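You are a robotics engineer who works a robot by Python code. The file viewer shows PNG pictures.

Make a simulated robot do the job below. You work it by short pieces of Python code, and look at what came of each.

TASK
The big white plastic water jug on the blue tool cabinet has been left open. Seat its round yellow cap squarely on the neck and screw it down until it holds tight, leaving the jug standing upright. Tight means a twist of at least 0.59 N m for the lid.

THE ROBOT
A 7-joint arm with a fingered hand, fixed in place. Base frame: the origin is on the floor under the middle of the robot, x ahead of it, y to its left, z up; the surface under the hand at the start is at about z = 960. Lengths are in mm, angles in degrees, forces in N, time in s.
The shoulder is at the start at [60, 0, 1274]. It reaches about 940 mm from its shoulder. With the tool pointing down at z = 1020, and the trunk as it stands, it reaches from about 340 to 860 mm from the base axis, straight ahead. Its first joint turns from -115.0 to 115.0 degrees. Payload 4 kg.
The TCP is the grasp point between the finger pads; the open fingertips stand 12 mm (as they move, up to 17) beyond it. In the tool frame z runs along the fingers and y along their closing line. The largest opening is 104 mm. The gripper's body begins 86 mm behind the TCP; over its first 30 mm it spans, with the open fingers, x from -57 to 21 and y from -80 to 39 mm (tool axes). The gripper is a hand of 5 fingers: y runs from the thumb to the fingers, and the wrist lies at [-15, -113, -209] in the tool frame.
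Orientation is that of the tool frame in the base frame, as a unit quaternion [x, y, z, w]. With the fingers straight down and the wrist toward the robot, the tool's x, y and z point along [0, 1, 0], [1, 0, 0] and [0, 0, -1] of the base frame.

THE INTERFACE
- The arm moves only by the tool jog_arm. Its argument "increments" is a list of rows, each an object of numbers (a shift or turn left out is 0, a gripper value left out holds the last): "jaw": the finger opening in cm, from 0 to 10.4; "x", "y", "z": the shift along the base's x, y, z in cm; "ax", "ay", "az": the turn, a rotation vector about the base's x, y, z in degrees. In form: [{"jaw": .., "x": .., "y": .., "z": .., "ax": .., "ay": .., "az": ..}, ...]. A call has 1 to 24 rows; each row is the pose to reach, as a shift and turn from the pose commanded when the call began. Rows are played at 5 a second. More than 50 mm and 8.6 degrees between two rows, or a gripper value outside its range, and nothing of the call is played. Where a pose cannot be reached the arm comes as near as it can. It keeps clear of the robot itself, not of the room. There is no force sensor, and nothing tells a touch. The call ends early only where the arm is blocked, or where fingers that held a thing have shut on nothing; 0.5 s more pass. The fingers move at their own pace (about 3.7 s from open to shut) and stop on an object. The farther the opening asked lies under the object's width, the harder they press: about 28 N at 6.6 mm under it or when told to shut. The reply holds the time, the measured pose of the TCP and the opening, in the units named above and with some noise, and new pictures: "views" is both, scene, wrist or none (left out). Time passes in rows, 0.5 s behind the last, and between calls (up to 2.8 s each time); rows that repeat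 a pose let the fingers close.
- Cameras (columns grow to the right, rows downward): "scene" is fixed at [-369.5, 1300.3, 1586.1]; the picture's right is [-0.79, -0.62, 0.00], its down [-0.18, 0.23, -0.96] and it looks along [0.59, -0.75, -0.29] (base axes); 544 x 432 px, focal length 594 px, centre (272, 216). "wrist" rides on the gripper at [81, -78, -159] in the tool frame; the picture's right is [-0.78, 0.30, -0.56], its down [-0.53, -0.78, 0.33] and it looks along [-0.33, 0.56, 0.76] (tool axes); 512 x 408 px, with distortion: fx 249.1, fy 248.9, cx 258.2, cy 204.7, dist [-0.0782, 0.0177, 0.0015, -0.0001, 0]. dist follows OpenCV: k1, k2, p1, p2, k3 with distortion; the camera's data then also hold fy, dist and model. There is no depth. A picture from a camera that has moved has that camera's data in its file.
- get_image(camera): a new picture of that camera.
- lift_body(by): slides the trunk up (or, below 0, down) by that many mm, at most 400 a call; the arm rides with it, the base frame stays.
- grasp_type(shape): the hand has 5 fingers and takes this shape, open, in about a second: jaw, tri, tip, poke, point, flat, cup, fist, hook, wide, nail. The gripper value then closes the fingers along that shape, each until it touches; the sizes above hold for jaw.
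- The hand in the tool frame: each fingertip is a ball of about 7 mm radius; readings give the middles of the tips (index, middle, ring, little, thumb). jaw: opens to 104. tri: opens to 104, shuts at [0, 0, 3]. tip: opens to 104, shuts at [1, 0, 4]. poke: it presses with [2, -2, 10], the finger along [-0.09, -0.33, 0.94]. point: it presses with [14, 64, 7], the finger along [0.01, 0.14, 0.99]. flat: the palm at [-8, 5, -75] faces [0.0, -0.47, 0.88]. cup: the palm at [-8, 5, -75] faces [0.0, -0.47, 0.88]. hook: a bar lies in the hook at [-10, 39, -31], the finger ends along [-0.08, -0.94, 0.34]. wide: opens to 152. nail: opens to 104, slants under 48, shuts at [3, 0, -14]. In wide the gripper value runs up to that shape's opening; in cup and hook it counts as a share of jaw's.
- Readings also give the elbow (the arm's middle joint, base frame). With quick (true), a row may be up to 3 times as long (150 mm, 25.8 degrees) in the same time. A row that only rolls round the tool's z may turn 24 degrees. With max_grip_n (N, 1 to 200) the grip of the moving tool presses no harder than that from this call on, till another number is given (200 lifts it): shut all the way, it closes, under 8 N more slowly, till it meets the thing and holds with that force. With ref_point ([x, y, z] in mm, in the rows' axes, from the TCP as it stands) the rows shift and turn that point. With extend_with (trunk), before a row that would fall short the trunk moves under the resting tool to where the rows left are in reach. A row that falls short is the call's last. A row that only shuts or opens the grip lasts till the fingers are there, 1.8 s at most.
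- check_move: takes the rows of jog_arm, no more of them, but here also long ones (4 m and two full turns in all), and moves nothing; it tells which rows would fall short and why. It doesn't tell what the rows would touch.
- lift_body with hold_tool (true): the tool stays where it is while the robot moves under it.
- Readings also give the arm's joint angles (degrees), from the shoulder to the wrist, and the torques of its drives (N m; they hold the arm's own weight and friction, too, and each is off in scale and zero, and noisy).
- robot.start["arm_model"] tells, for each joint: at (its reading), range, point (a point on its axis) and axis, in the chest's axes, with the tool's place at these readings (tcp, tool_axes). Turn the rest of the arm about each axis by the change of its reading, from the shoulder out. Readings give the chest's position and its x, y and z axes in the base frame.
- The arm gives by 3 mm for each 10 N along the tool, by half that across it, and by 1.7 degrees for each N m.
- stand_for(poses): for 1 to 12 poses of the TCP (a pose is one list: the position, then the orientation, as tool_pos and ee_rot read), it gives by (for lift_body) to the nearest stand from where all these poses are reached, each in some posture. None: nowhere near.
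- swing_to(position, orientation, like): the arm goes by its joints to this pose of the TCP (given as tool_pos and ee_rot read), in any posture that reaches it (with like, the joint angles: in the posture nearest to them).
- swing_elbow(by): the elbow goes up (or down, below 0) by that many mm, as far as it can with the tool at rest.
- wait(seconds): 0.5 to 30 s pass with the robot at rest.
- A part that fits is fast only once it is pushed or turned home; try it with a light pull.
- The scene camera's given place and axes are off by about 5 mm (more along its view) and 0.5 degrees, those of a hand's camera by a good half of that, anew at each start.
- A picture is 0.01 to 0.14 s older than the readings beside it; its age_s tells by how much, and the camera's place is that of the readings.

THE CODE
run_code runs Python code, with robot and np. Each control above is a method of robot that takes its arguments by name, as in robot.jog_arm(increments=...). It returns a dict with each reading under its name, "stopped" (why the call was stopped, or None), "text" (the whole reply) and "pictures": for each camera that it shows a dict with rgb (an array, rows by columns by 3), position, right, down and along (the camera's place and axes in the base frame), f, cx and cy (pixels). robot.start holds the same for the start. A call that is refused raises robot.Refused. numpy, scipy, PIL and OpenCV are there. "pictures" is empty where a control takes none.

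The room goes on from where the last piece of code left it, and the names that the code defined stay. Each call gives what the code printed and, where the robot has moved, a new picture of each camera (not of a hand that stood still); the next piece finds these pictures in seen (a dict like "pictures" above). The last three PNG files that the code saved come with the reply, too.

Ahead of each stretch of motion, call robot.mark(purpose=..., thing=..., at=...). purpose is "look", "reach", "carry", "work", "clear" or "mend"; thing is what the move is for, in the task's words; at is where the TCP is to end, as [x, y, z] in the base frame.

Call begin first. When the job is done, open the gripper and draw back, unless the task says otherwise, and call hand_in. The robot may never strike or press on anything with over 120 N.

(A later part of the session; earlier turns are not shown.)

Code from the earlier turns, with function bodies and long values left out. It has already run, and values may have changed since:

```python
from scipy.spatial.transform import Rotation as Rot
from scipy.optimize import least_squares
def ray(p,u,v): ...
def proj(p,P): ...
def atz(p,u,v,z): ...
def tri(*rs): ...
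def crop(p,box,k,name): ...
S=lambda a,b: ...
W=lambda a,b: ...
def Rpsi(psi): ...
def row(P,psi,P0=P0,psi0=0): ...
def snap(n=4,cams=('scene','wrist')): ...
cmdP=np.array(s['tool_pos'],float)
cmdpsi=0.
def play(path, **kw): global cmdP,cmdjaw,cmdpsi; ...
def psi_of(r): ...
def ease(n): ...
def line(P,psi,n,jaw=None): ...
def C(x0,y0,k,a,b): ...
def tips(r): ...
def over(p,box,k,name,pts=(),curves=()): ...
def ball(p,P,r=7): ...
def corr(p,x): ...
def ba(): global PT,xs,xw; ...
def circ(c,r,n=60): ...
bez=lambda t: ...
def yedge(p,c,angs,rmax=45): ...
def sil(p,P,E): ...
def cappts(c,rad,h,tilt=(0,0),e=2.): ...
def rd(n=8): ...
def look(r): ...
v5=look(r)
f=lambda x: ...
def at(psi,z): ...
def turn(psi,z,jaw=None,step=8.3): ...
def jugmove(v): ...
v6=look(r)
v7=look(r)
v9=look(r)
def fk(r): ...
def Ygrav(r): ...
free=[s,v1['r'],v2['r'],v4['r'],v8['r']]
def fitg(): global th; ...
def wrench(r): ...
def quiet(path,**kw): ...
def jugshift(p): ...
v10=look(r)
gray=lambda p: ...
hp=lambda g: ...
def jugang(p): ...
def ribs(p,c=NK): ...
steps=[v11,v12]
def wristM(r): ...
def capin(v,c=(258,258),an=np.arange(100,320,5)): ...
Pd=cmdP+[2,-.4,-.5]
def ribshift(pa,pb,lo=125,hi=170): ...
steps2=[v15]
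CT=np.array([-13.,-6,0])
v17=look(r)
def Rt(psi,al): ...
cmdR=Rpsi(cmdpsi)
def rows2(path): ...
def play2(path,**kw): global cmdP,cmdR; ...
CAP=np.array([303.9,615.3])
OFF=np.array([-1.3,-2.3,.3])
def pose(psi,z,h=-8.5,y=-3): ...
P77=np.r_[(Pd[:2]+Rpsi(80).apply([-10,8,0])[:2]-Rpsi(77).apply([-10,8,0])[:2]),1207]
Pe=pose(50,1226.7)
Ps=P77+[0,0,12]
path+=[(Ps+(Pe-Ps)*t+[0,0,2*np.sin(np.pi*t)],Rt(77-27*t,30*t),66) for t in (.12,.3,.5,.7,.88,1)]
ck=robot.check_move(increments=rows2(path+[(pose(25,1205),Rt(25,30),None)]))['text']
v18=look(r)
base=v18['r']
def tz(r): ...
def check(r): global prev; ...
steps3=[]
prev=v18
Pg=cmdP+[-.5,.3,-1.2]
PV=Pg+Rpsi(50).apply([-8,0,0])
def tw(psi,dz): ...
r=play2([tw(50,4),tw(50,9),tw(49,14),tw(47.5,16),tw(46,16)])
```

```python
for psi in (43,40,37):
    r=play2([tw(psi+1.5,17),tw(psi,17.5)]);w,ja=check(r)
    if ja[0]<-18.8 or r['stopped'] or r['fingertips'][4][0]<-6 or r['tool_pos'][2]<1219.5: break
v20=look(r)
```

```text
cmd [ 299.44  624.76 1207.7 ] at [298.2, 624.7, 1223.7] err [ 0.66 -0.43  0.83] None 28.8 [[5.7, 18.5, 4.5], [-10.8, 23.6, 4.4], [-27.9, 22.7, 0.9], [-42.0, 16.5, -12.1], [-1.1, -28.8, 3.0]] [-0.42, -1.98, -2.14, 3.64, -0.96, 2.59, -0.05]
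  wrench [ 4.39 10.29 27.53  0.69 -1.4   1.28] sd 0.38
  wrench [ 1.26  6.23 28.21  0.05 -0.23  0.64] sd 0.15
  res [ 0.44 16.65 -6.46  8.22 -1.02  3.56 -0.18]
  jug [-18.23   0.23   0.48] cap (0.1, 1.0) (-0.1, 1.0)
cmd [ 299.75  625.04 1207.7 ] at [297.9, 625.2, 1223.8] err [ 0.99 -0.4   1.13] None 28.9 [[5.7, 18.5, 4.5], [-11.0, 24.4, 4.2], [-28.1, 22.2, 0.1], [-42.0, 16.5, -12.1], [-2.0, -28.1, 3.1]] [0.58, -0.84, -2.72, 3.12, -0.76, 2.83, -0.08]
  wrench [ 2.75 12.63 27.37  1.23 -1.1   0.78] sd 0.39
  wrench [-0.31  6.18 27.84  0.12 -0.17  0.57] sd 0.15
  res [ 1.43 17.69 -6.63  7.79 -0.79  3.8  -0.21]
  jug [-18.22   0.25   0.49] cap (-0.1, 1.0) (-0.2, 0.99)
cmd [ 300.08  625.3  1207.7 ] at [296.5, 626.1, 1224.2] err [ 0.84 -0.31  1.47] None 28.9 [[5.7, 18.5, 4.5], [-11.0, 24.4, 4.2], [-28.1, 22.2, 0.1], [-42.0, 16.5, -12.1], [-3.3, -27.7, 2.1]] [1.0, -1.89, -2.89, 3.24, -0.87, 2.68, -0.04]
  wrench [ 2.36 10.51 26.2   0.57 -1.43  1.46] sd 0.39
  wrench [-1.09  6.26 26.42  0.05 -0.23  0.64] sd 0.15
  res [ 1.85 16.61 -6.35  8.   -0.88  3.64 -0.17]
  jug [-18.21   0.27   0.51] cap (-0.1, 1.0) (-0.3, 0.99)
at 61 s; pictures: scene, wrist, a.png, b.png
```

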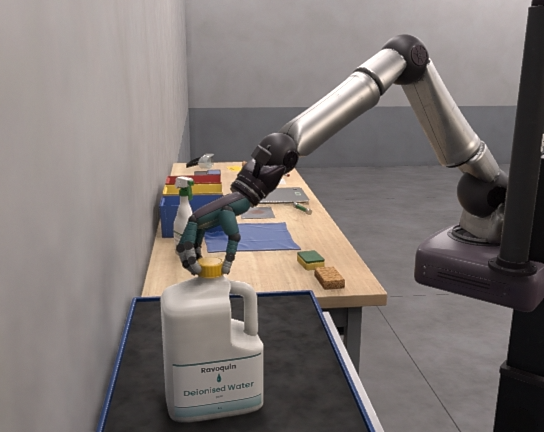

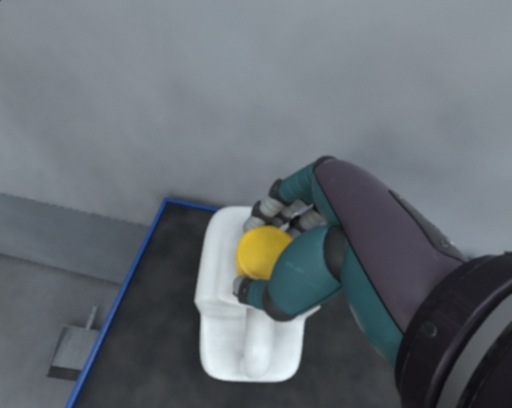

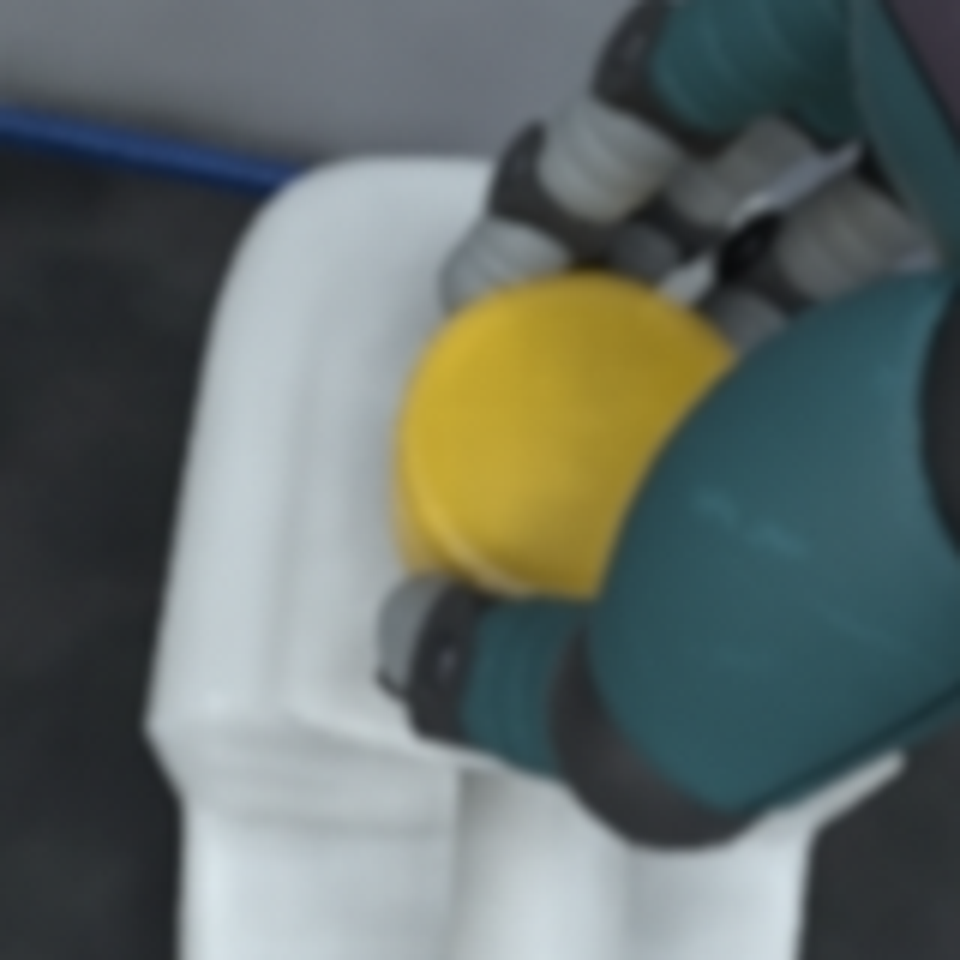

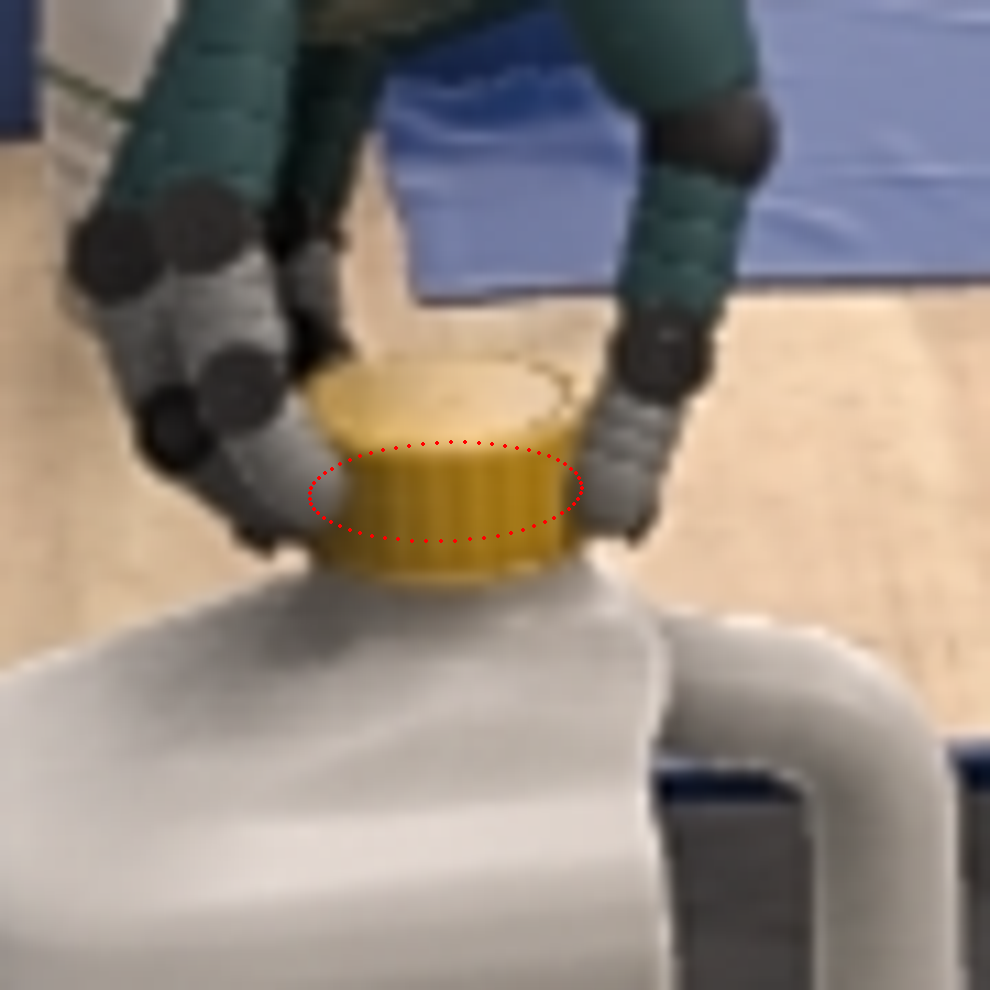

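```python
loaded=[v['r'] for v in [v5,v6,v7,v9,v10]+steps+steps2+steps3]
def Jc(r):
    P,A,Tm=fk(r);c=P[7]+(np.r_[CAP,1218]-r['tool_pos'])/1000;B=Rpsi(psi_of(r)).as_matrix();return np.c_[np.cross(A,c-P[:7])@B,A@B]
Js=[Jc(a) for a in loaded];Yl=[Ygrav(a) for a in loaded];Yf=[Ygrav(a) for a in free]
sg=np.array([.35,.7,.5,.45,.12,.13,.03])
for pr in (.15,.3):
    def res(x):
        g,sc_,Wv=x[:12],x[12:19],x[19:].reshape(-1,6);R=[sc_/.07,[g[4]/2]]
        for a,Y in zip(free,Yf): R.append(((Y[:,:5]@g[:5])*(1+sc_)+g[5:]-a['joint torques'])/sg)
        for a,Y,J,w in zip(loaded,Yl,Js,Wv):
            R.append(((Y[:,:5]@g[:5]+J@w)*(1+sc_)+g[5:]-a['joint torques'])/sg);R.append(w/[8,8,60,pr,pr,5])
        return np.concatenate(R)
    o=least_squares(res,np.r_[th,np.zeros(7+6*len(loaded))]);sd=np.sqrt(np.diag(np.linalg.inv(o.jac.T@o.jac)))
    print(pr,'g',o.x[:12],'scale',o.x[12:19],o.fun.std())
    for a,w,e in zip(loaded,o.x[19:].reshape(-1,6),sd[19:].reshape(-1,6)): print(round(psi_of(a)),a['fingertips'][4][0],w,round(e[5],2))
```

```text
0.15 g [19.04  8.62 -0.03  0.92  1.15 -0.8   0.66  0.71  1.12 -0.01  0.1   0.16] scale [-0.02 -0.01  0.08 -0.29  0.25 -0.06 -0.04] 0.5521292713880679
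135 -1.0 [-0.01  0.13 10.95  0.02  0.02  0.04] 0.09
85 -1.0 [ 1.79  0.71  8.4  -0.01 -0.03  0.06] 0.09
-15 -0.4 [ 6.87 -2.15  7.43 -0.01  0.    0.06] 0.1
135 1.2 [-1.   -1.87 -0.87 -0.02  0.   -0.01] 0.09
85 -0.6 [-2.3   1.51  4.91  0.02 -0.11  0.19] 0.09
4 -1.2 [0.03 1.16 5.64 0.04 0.01 0.32] 0.09
0 -4.1 [ 0.25  0.85 19.34 -0.01 -0.01  0.16] 0.09
-4 -7.0 [-3.73  1.4  22.51 -0.04 -0.04  0.22] 0.09
-8 -10.0 [-6.01  1.   23.15  0.08  0.01  0.33] 0.1
-12 -11.3 [-6.09  0.37 22.3   0.03 -0.03  0.44] 0.1
80 2.7 [-1.54  5.27 23.25  0.01 -0.03 -0.03] 0.1
75 -1.3 [-0.29  5.09 22.02 -0.02 -0.07  0.14] 0.09
71 -4.3 [-0.01  3.96 20.76 -0.02 -0.05  0.18] 0.09
67 -7.2 [ 0.36  3.77 21.   -0.02 -0.04  0.17] 0.1
64 -9.0 [-0.32  4.57 20.32 -0.02 -0.05  0.25] 0.1
60 -10.9 [-1.31  4.48 27.06  0.03  0.03  0.26] 0.1
56 -13.2 [-2.33  4.52 27.25  0.01 -0.07  0.38] 0.1
52 -15.7 [-4.22  4.8  27.38  0.05  0.08  0.24] 0.1
50 1.6 [-1.51 -1.62 -1.09 -0.02  0.    0.09] 0.15
47 1.6 [ 1.11  2.72 26.77 -0.03 -0.1   0.57] 0.16
44 -1.1 [ 1.75  3.59 29.36 -0.08 -0.08  0.62] 0.16
41 -2.0 [ 0.54  4.16 29.53  0.   -0.01  0.52] 0.16
38 -3.3 [-0.19  4.18 27.87 -0.08 -0.06  0.6 ] 0.16
0.3 g [18.78  8.53 -0.01  0.93  1.17 -0.78  0.78  0.7   1.13 -0.01  0.1   0.14] scale [-0.03  0.01  0.09 -0.28  0.23 -0.06 -0.03] 0.5310394865072963
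135 -1.0 [-0.32  0.26 10.7   0.09  0.06  0.01] 0.16
85 -1.0 [ 1.94  0.55  8.28 -0.02 -0.09  0.1 ] 0.13
-15 -0.4 [ 6.77 -2.21  7.38 -0.01  0.01  0.06] 0.16
135 1.2 [-0.97 -1.87 -0.82 -0.03 -0.02  0.01] 0.16
85 -0.6 [-1.91  1.34  4.78  0.02 -0.27  0.29] 0.13
4 -1.2 [0.01 1.18 5.47 0.07 0.01 0.32] 0.15
0 -4.1 [ 0.31  0.77 19.09  0.01 -0.04  0.17] 0.16
-4 -7.0 [-3.44  1.3  22.24 -0.02 -0.11  0.26] 0.16
-8 -10.0 [-6.08  1.07 22.64  0.18  0.02  0.32] 0.16
-12 -11.3 [-5.8   0.35 21.86  0.11 -0.1   0.47] 0.16
80 2.7 [-1.41  5.2  22.89  0.03 -0.09  0.01] 0.13
75 -1.3 [-0.03  4.7  21.72 -0.07 -0.17  0.21] 0.13
71 -4.3 [ 0.17  3.64 20.47 -0.06 -0.13  0.24] 0.13
67 -7.2 [ 0.49  3.47 20.71 -0.06 -0.1   0.22] 0.13
64 -9.0 [-0.19  4.25 20.06 -0.08 -0.12  0.3 ] 0.13
60 -10.9 [-1.35  4.52 26.53  0.1   0.03  0.25] 0.13
56 -13.2 [-2.1   4.61 26.82  0.06 -0.15  0.43] 0.13
52 -15.7 [-4.42  4.78 26.77  0.14  0.15  0.2 ] 0.14
50 1.6 [-1.5  -1.88 -1.03 -0.07 -0.02  0.14] 0.23
47 1.6 [ 1.37  2.26 26.28 -0.1  -0.31  0.77] 0.25
44 -1.1 [ 1.81  2.61 28.94 -0.27 -0.24  0.87] 0.25
41 -2.0 [ 0.47  3.88 29.04 -0.   -0.07  0.57] 0.26
38 -3.3 [-0.16  3.35 27.49 -0.27 -0.2   0.83] 0.25
at 61 s; pictures: none, as the robot has not moved
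```

```python
def tw2(psi,dz,sh):
    P,R,_=tw(psi,dz);return (P+Rpsi(35).apply([-sh,0,0]),R,None)
for psi,sh in ((34,1.3),(31,2.3)):
    r=play2([tw2(psi+1.5,17,sh-.5),tw2(psi,17,sh)]);w,ja=check(r)
    if ja[0]<-18.8 or r['stopped'] or r['tool_pos'][2]<1220.5: break
v21=look(r)
```

```text
cmd [ 301.21  624.52 1208.2 ] at [296.7, 626.2, 1224.3] err [ 0.6  -0.43  1.3 ] None 28.6 [[5.7, 18.5, 4.5], [-10.2, 24.5, 5.2], [-27.8, 24.5, 0.6], [-42.0, 16.5, -12.1], [-5.7, -27.7, 2.1]] [1.46, -1.94, -2.84, 3.56, -0.81, 2.88, -0.05]
  wrench [ 1.19  8.97 25.26  0.46 -1.38  1.5 ] sd 0.38
  wrench [-2.24  4.87 25.28  0.04 -0.22  0.64] sd 0.15
  res [ 2.31 16.49 -5.81  8.39 -0.79  3.82 -0.18]
  jug [-19.16   0.46   0.04] cap (-1.0, 0.99) (-1.3, 0.98)
at 62 s; pictures: scene, wrist, a.png, b.png
```

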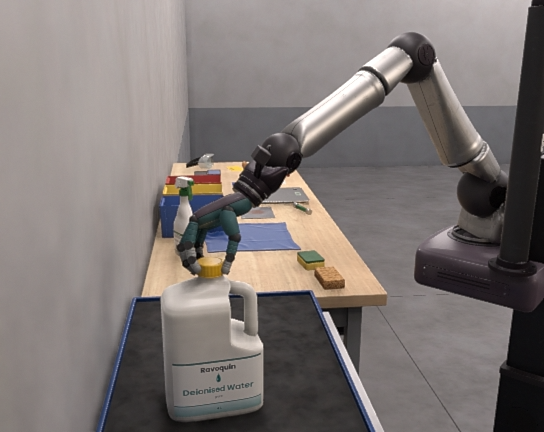

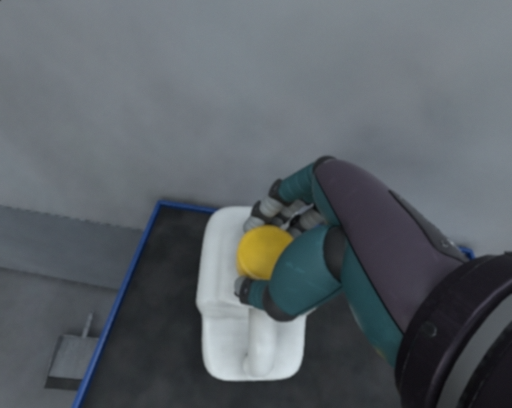

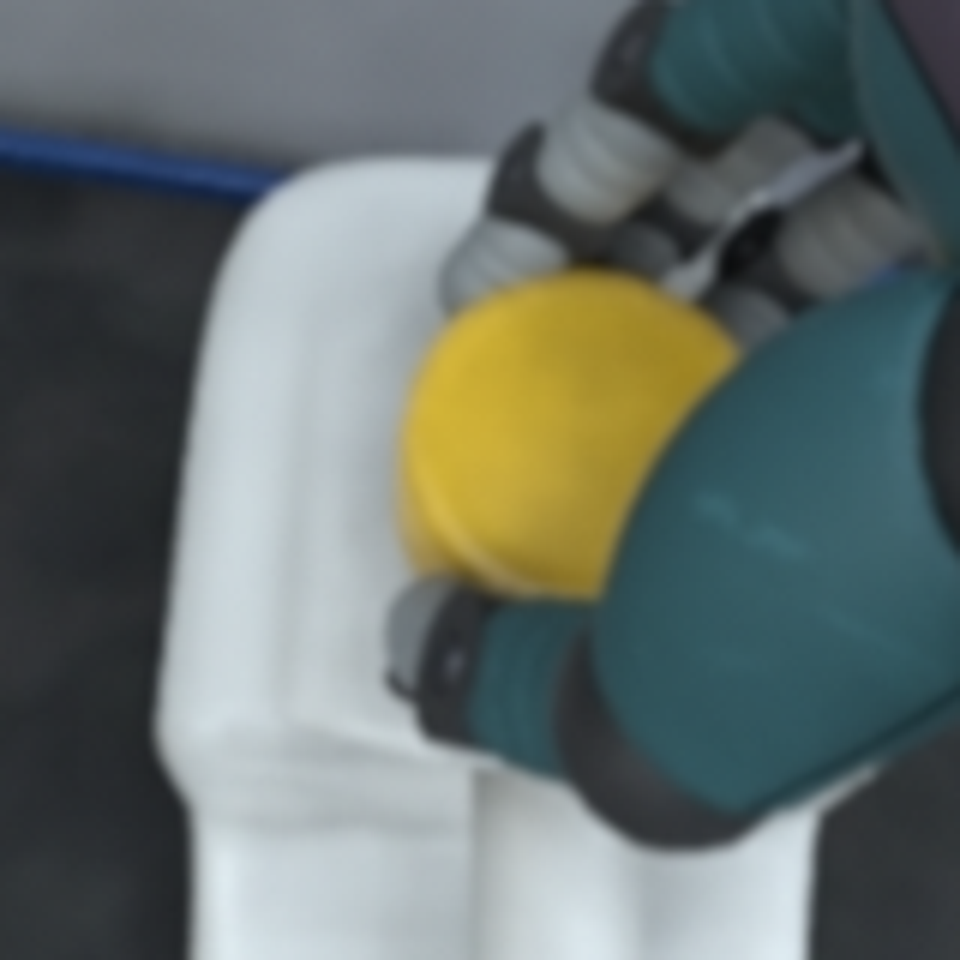

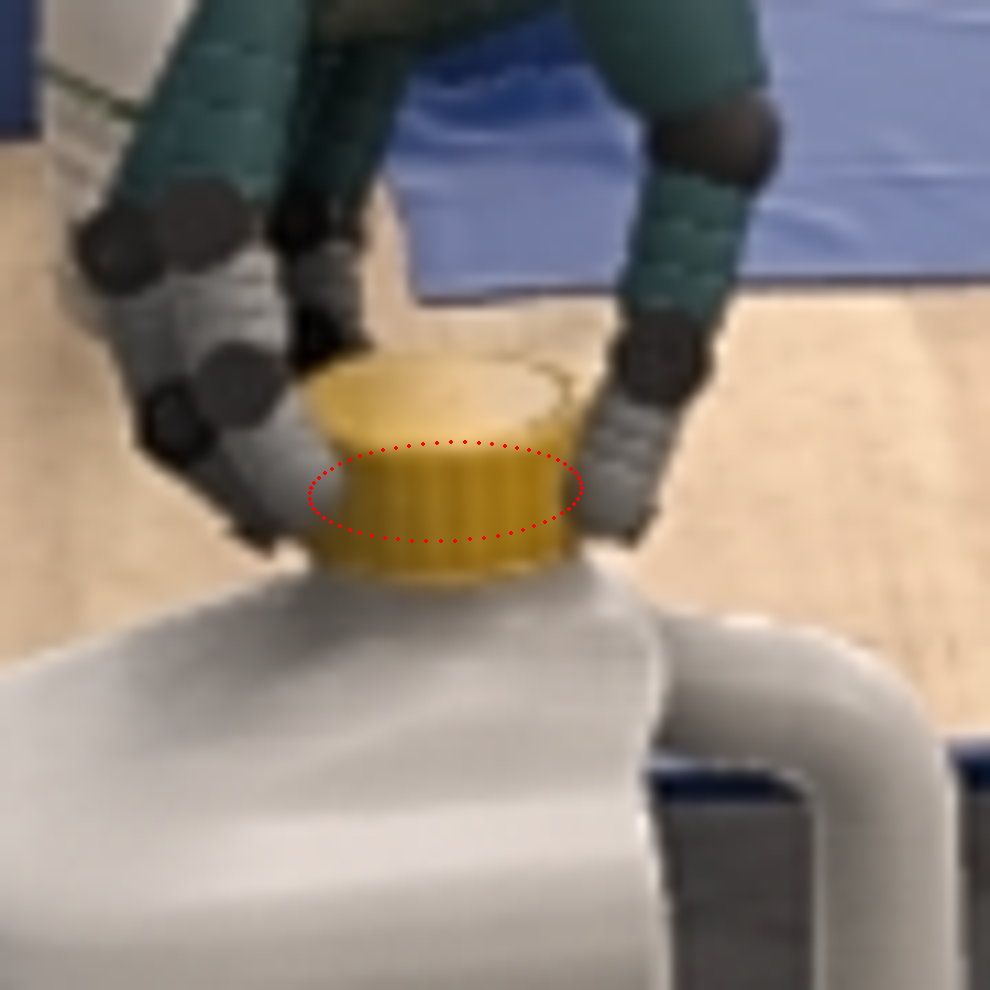

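```python
r=play2([tw2(34,21,1.),tw2(33,24,.8),tw2(32,25,.8),tw2(31,25,.8)]);w,ja=check(r)
v22=look(r);print(tips(r))
```

```text
cmd [ 300.66  624.42 1200.2 ] at [296.8, 626.6, 1222.8] err [ 1.37 -0.61  1.49] None 29.7 [[5.7, 18.5, 4.5], [-9.9, 25.6, 4.4], [-28.1, 24.8, 1.2], [-42.0, 16.5, -12.1], [-5.7, -27.7, 2.1]] [1.78, 5.21, -3.69, 6.64, -0.67, 4.43, -0.18]
  wrench [ 1.9  13.44 34.32  1.16 -1.47  1.41] sd 0.4
  wrench [-2.39  5.98 34.39  0.12 -0.24  0.68] sd 0.15
  res [ 2.63 23.6  -6.15 11.49 -0.63  5.36 -0.31]
  jug [-19.18   0.45   0.03] cap (-0.3, 1.0) (-1.6, 0.98)
[[ 308.55  642.62 1222.26]
 [ 321.9   635.18 1214.5 ]
 [ 330.62  620.26 1207.9 ]
 [ 333.62  599.94 1212.01]
 [ 275.58  608.56 1217.48]]
at 63 s; pictures: scene, wrist, a.png, b.png
```

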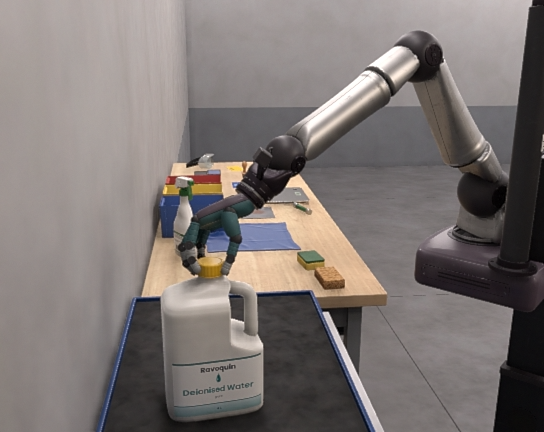

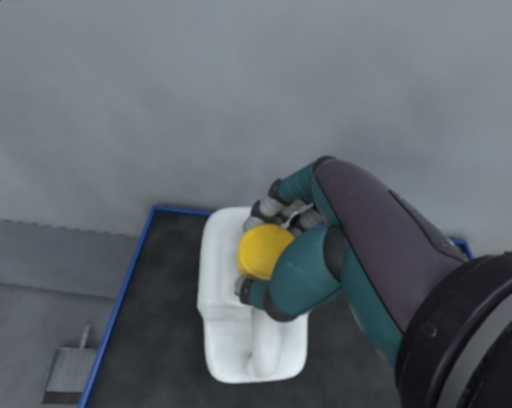

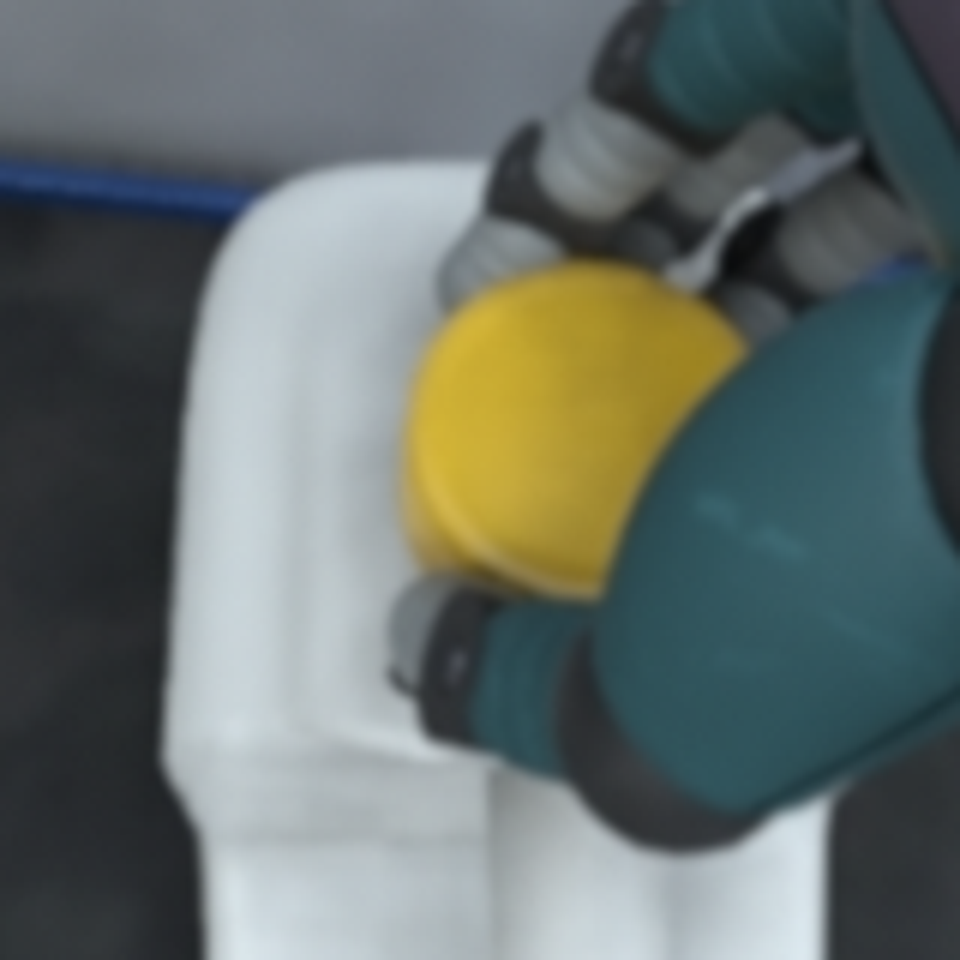

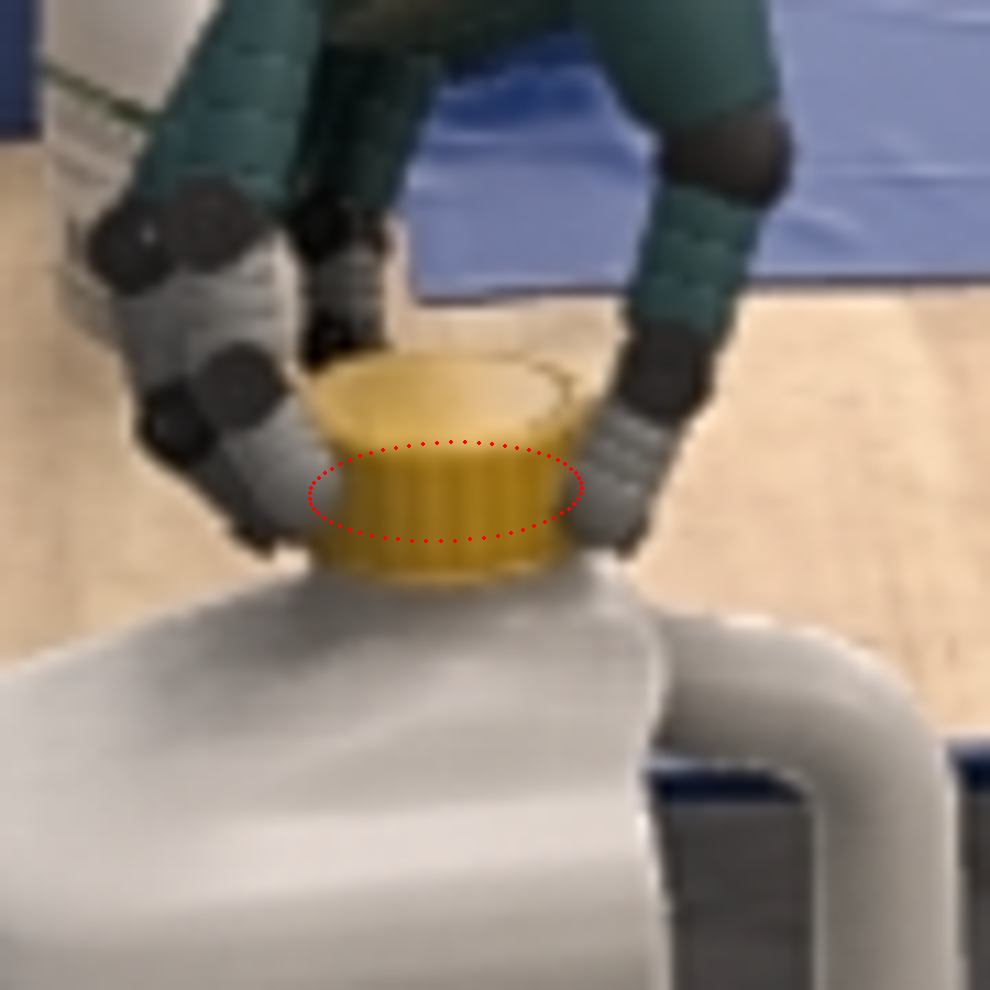

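```python
End=np.array([290,540,1370.])
robot.mark(purpose='clear',thing='yellow cap',at=[float(a) for a in End])
J_=lambda a,j:(a[0],a[1],j)
path=[tw2(32.5,20,.5),tw2(34,11,0),J_(tw2(34,4,0),80),J_(tw2(34,1,0),80),J_(tw2(34,0,0),80),J_(tw2(34,-1,0),80)]
P1=path[-1][0];Pm=P1+[0,0,110]
for t in (.04,.13,.27,.44,.62,.79,.92,1):
    path.append(((1-t)**2*P1+2*t*(1-t)*Pm+t*t*End,Rt(34,30*(1-t)),80))
r=play2(path)
v23=snap();v23['r']=r;print(jugang(v23['scene']),ribshift(v22['scene'],v23['scene'],115,165))
crop(v23['scene'],(130,240,350,432),5,'a.png');crop(v23['scene'],(180,245,240,300),16,'b.png')
```

```text
cmd [ 290.  540. 1370.] at [286.3, 537.7, 1370.2] err [ 0.    0.   -0.05] None 83.6 [[5.9, 47.7, 3.9], [-11.4, 47.3, 4.4], [-28.5, 47.7, 0.5], [-42.9, 47.7, -13.9], [-0.4, -49.8, 3.0]] [-1.12, -15.87, 1.27, -4.99, -0.92, -0.41, 0.16]
(array([-19.17,   0.47,   0.05]), np.float64(3.0292557985610875)) (0.3, 1.0)
at 66 s; pictures: scene, wrist, a.png, b.png
```

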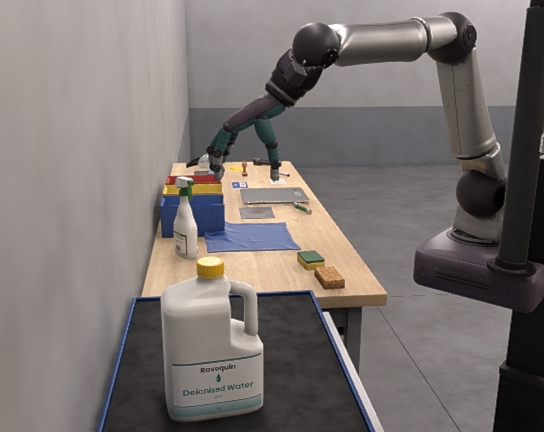

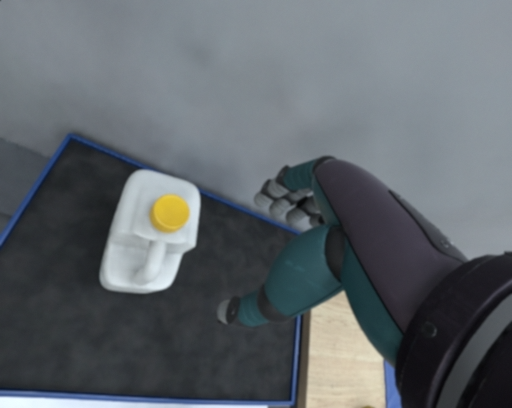

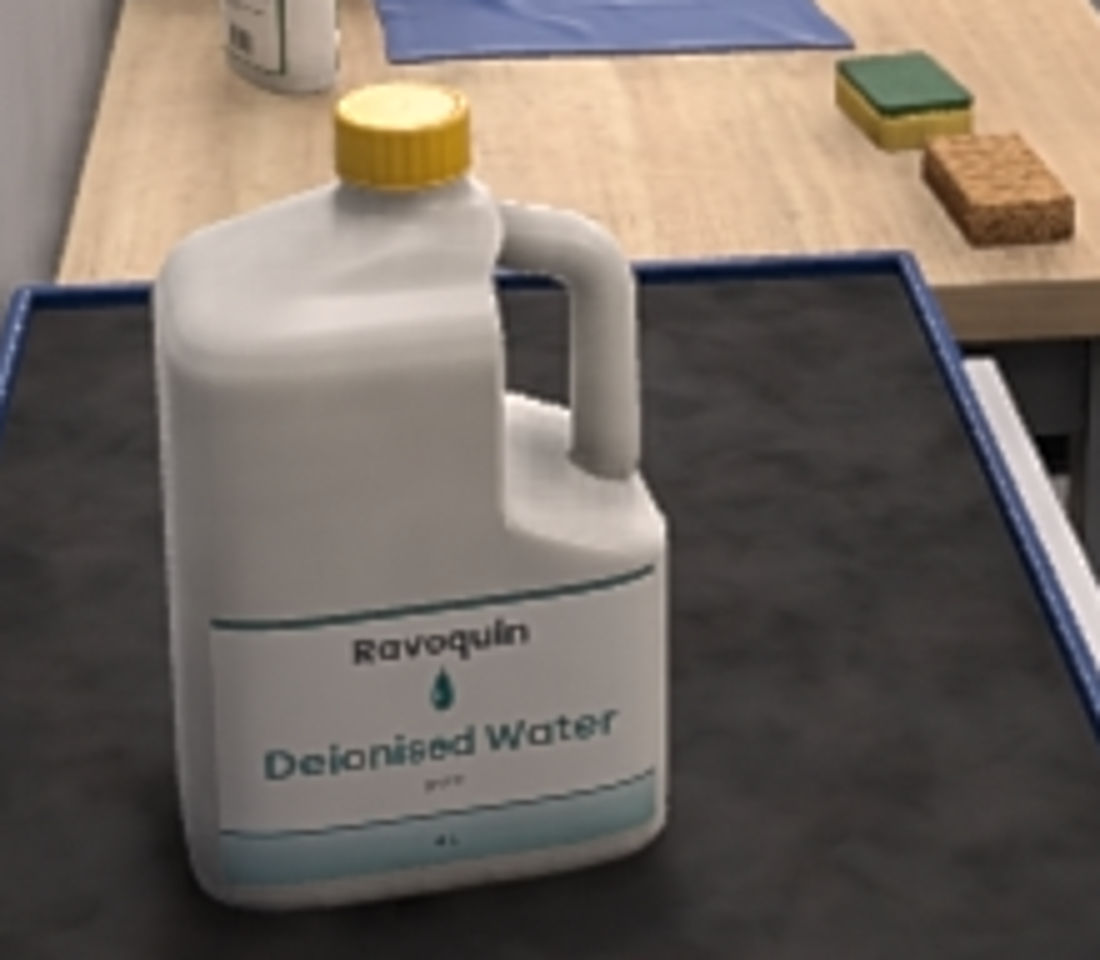

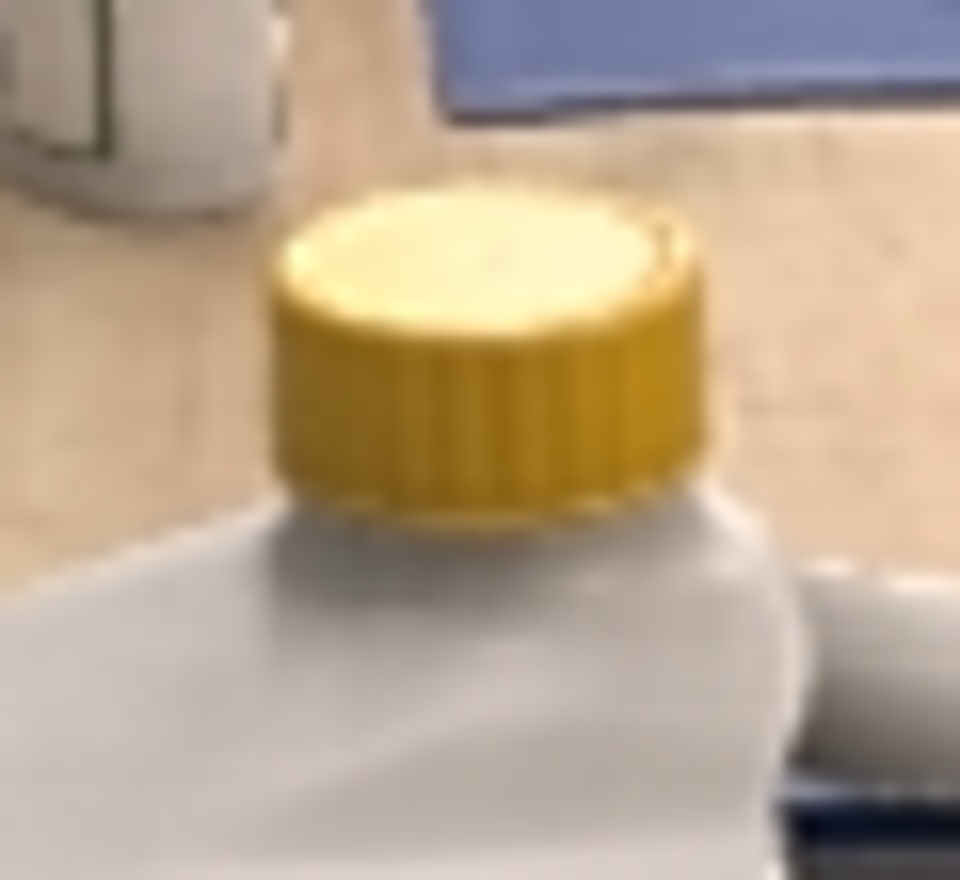

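Request:
hand_in()

```text
Handed in.
```

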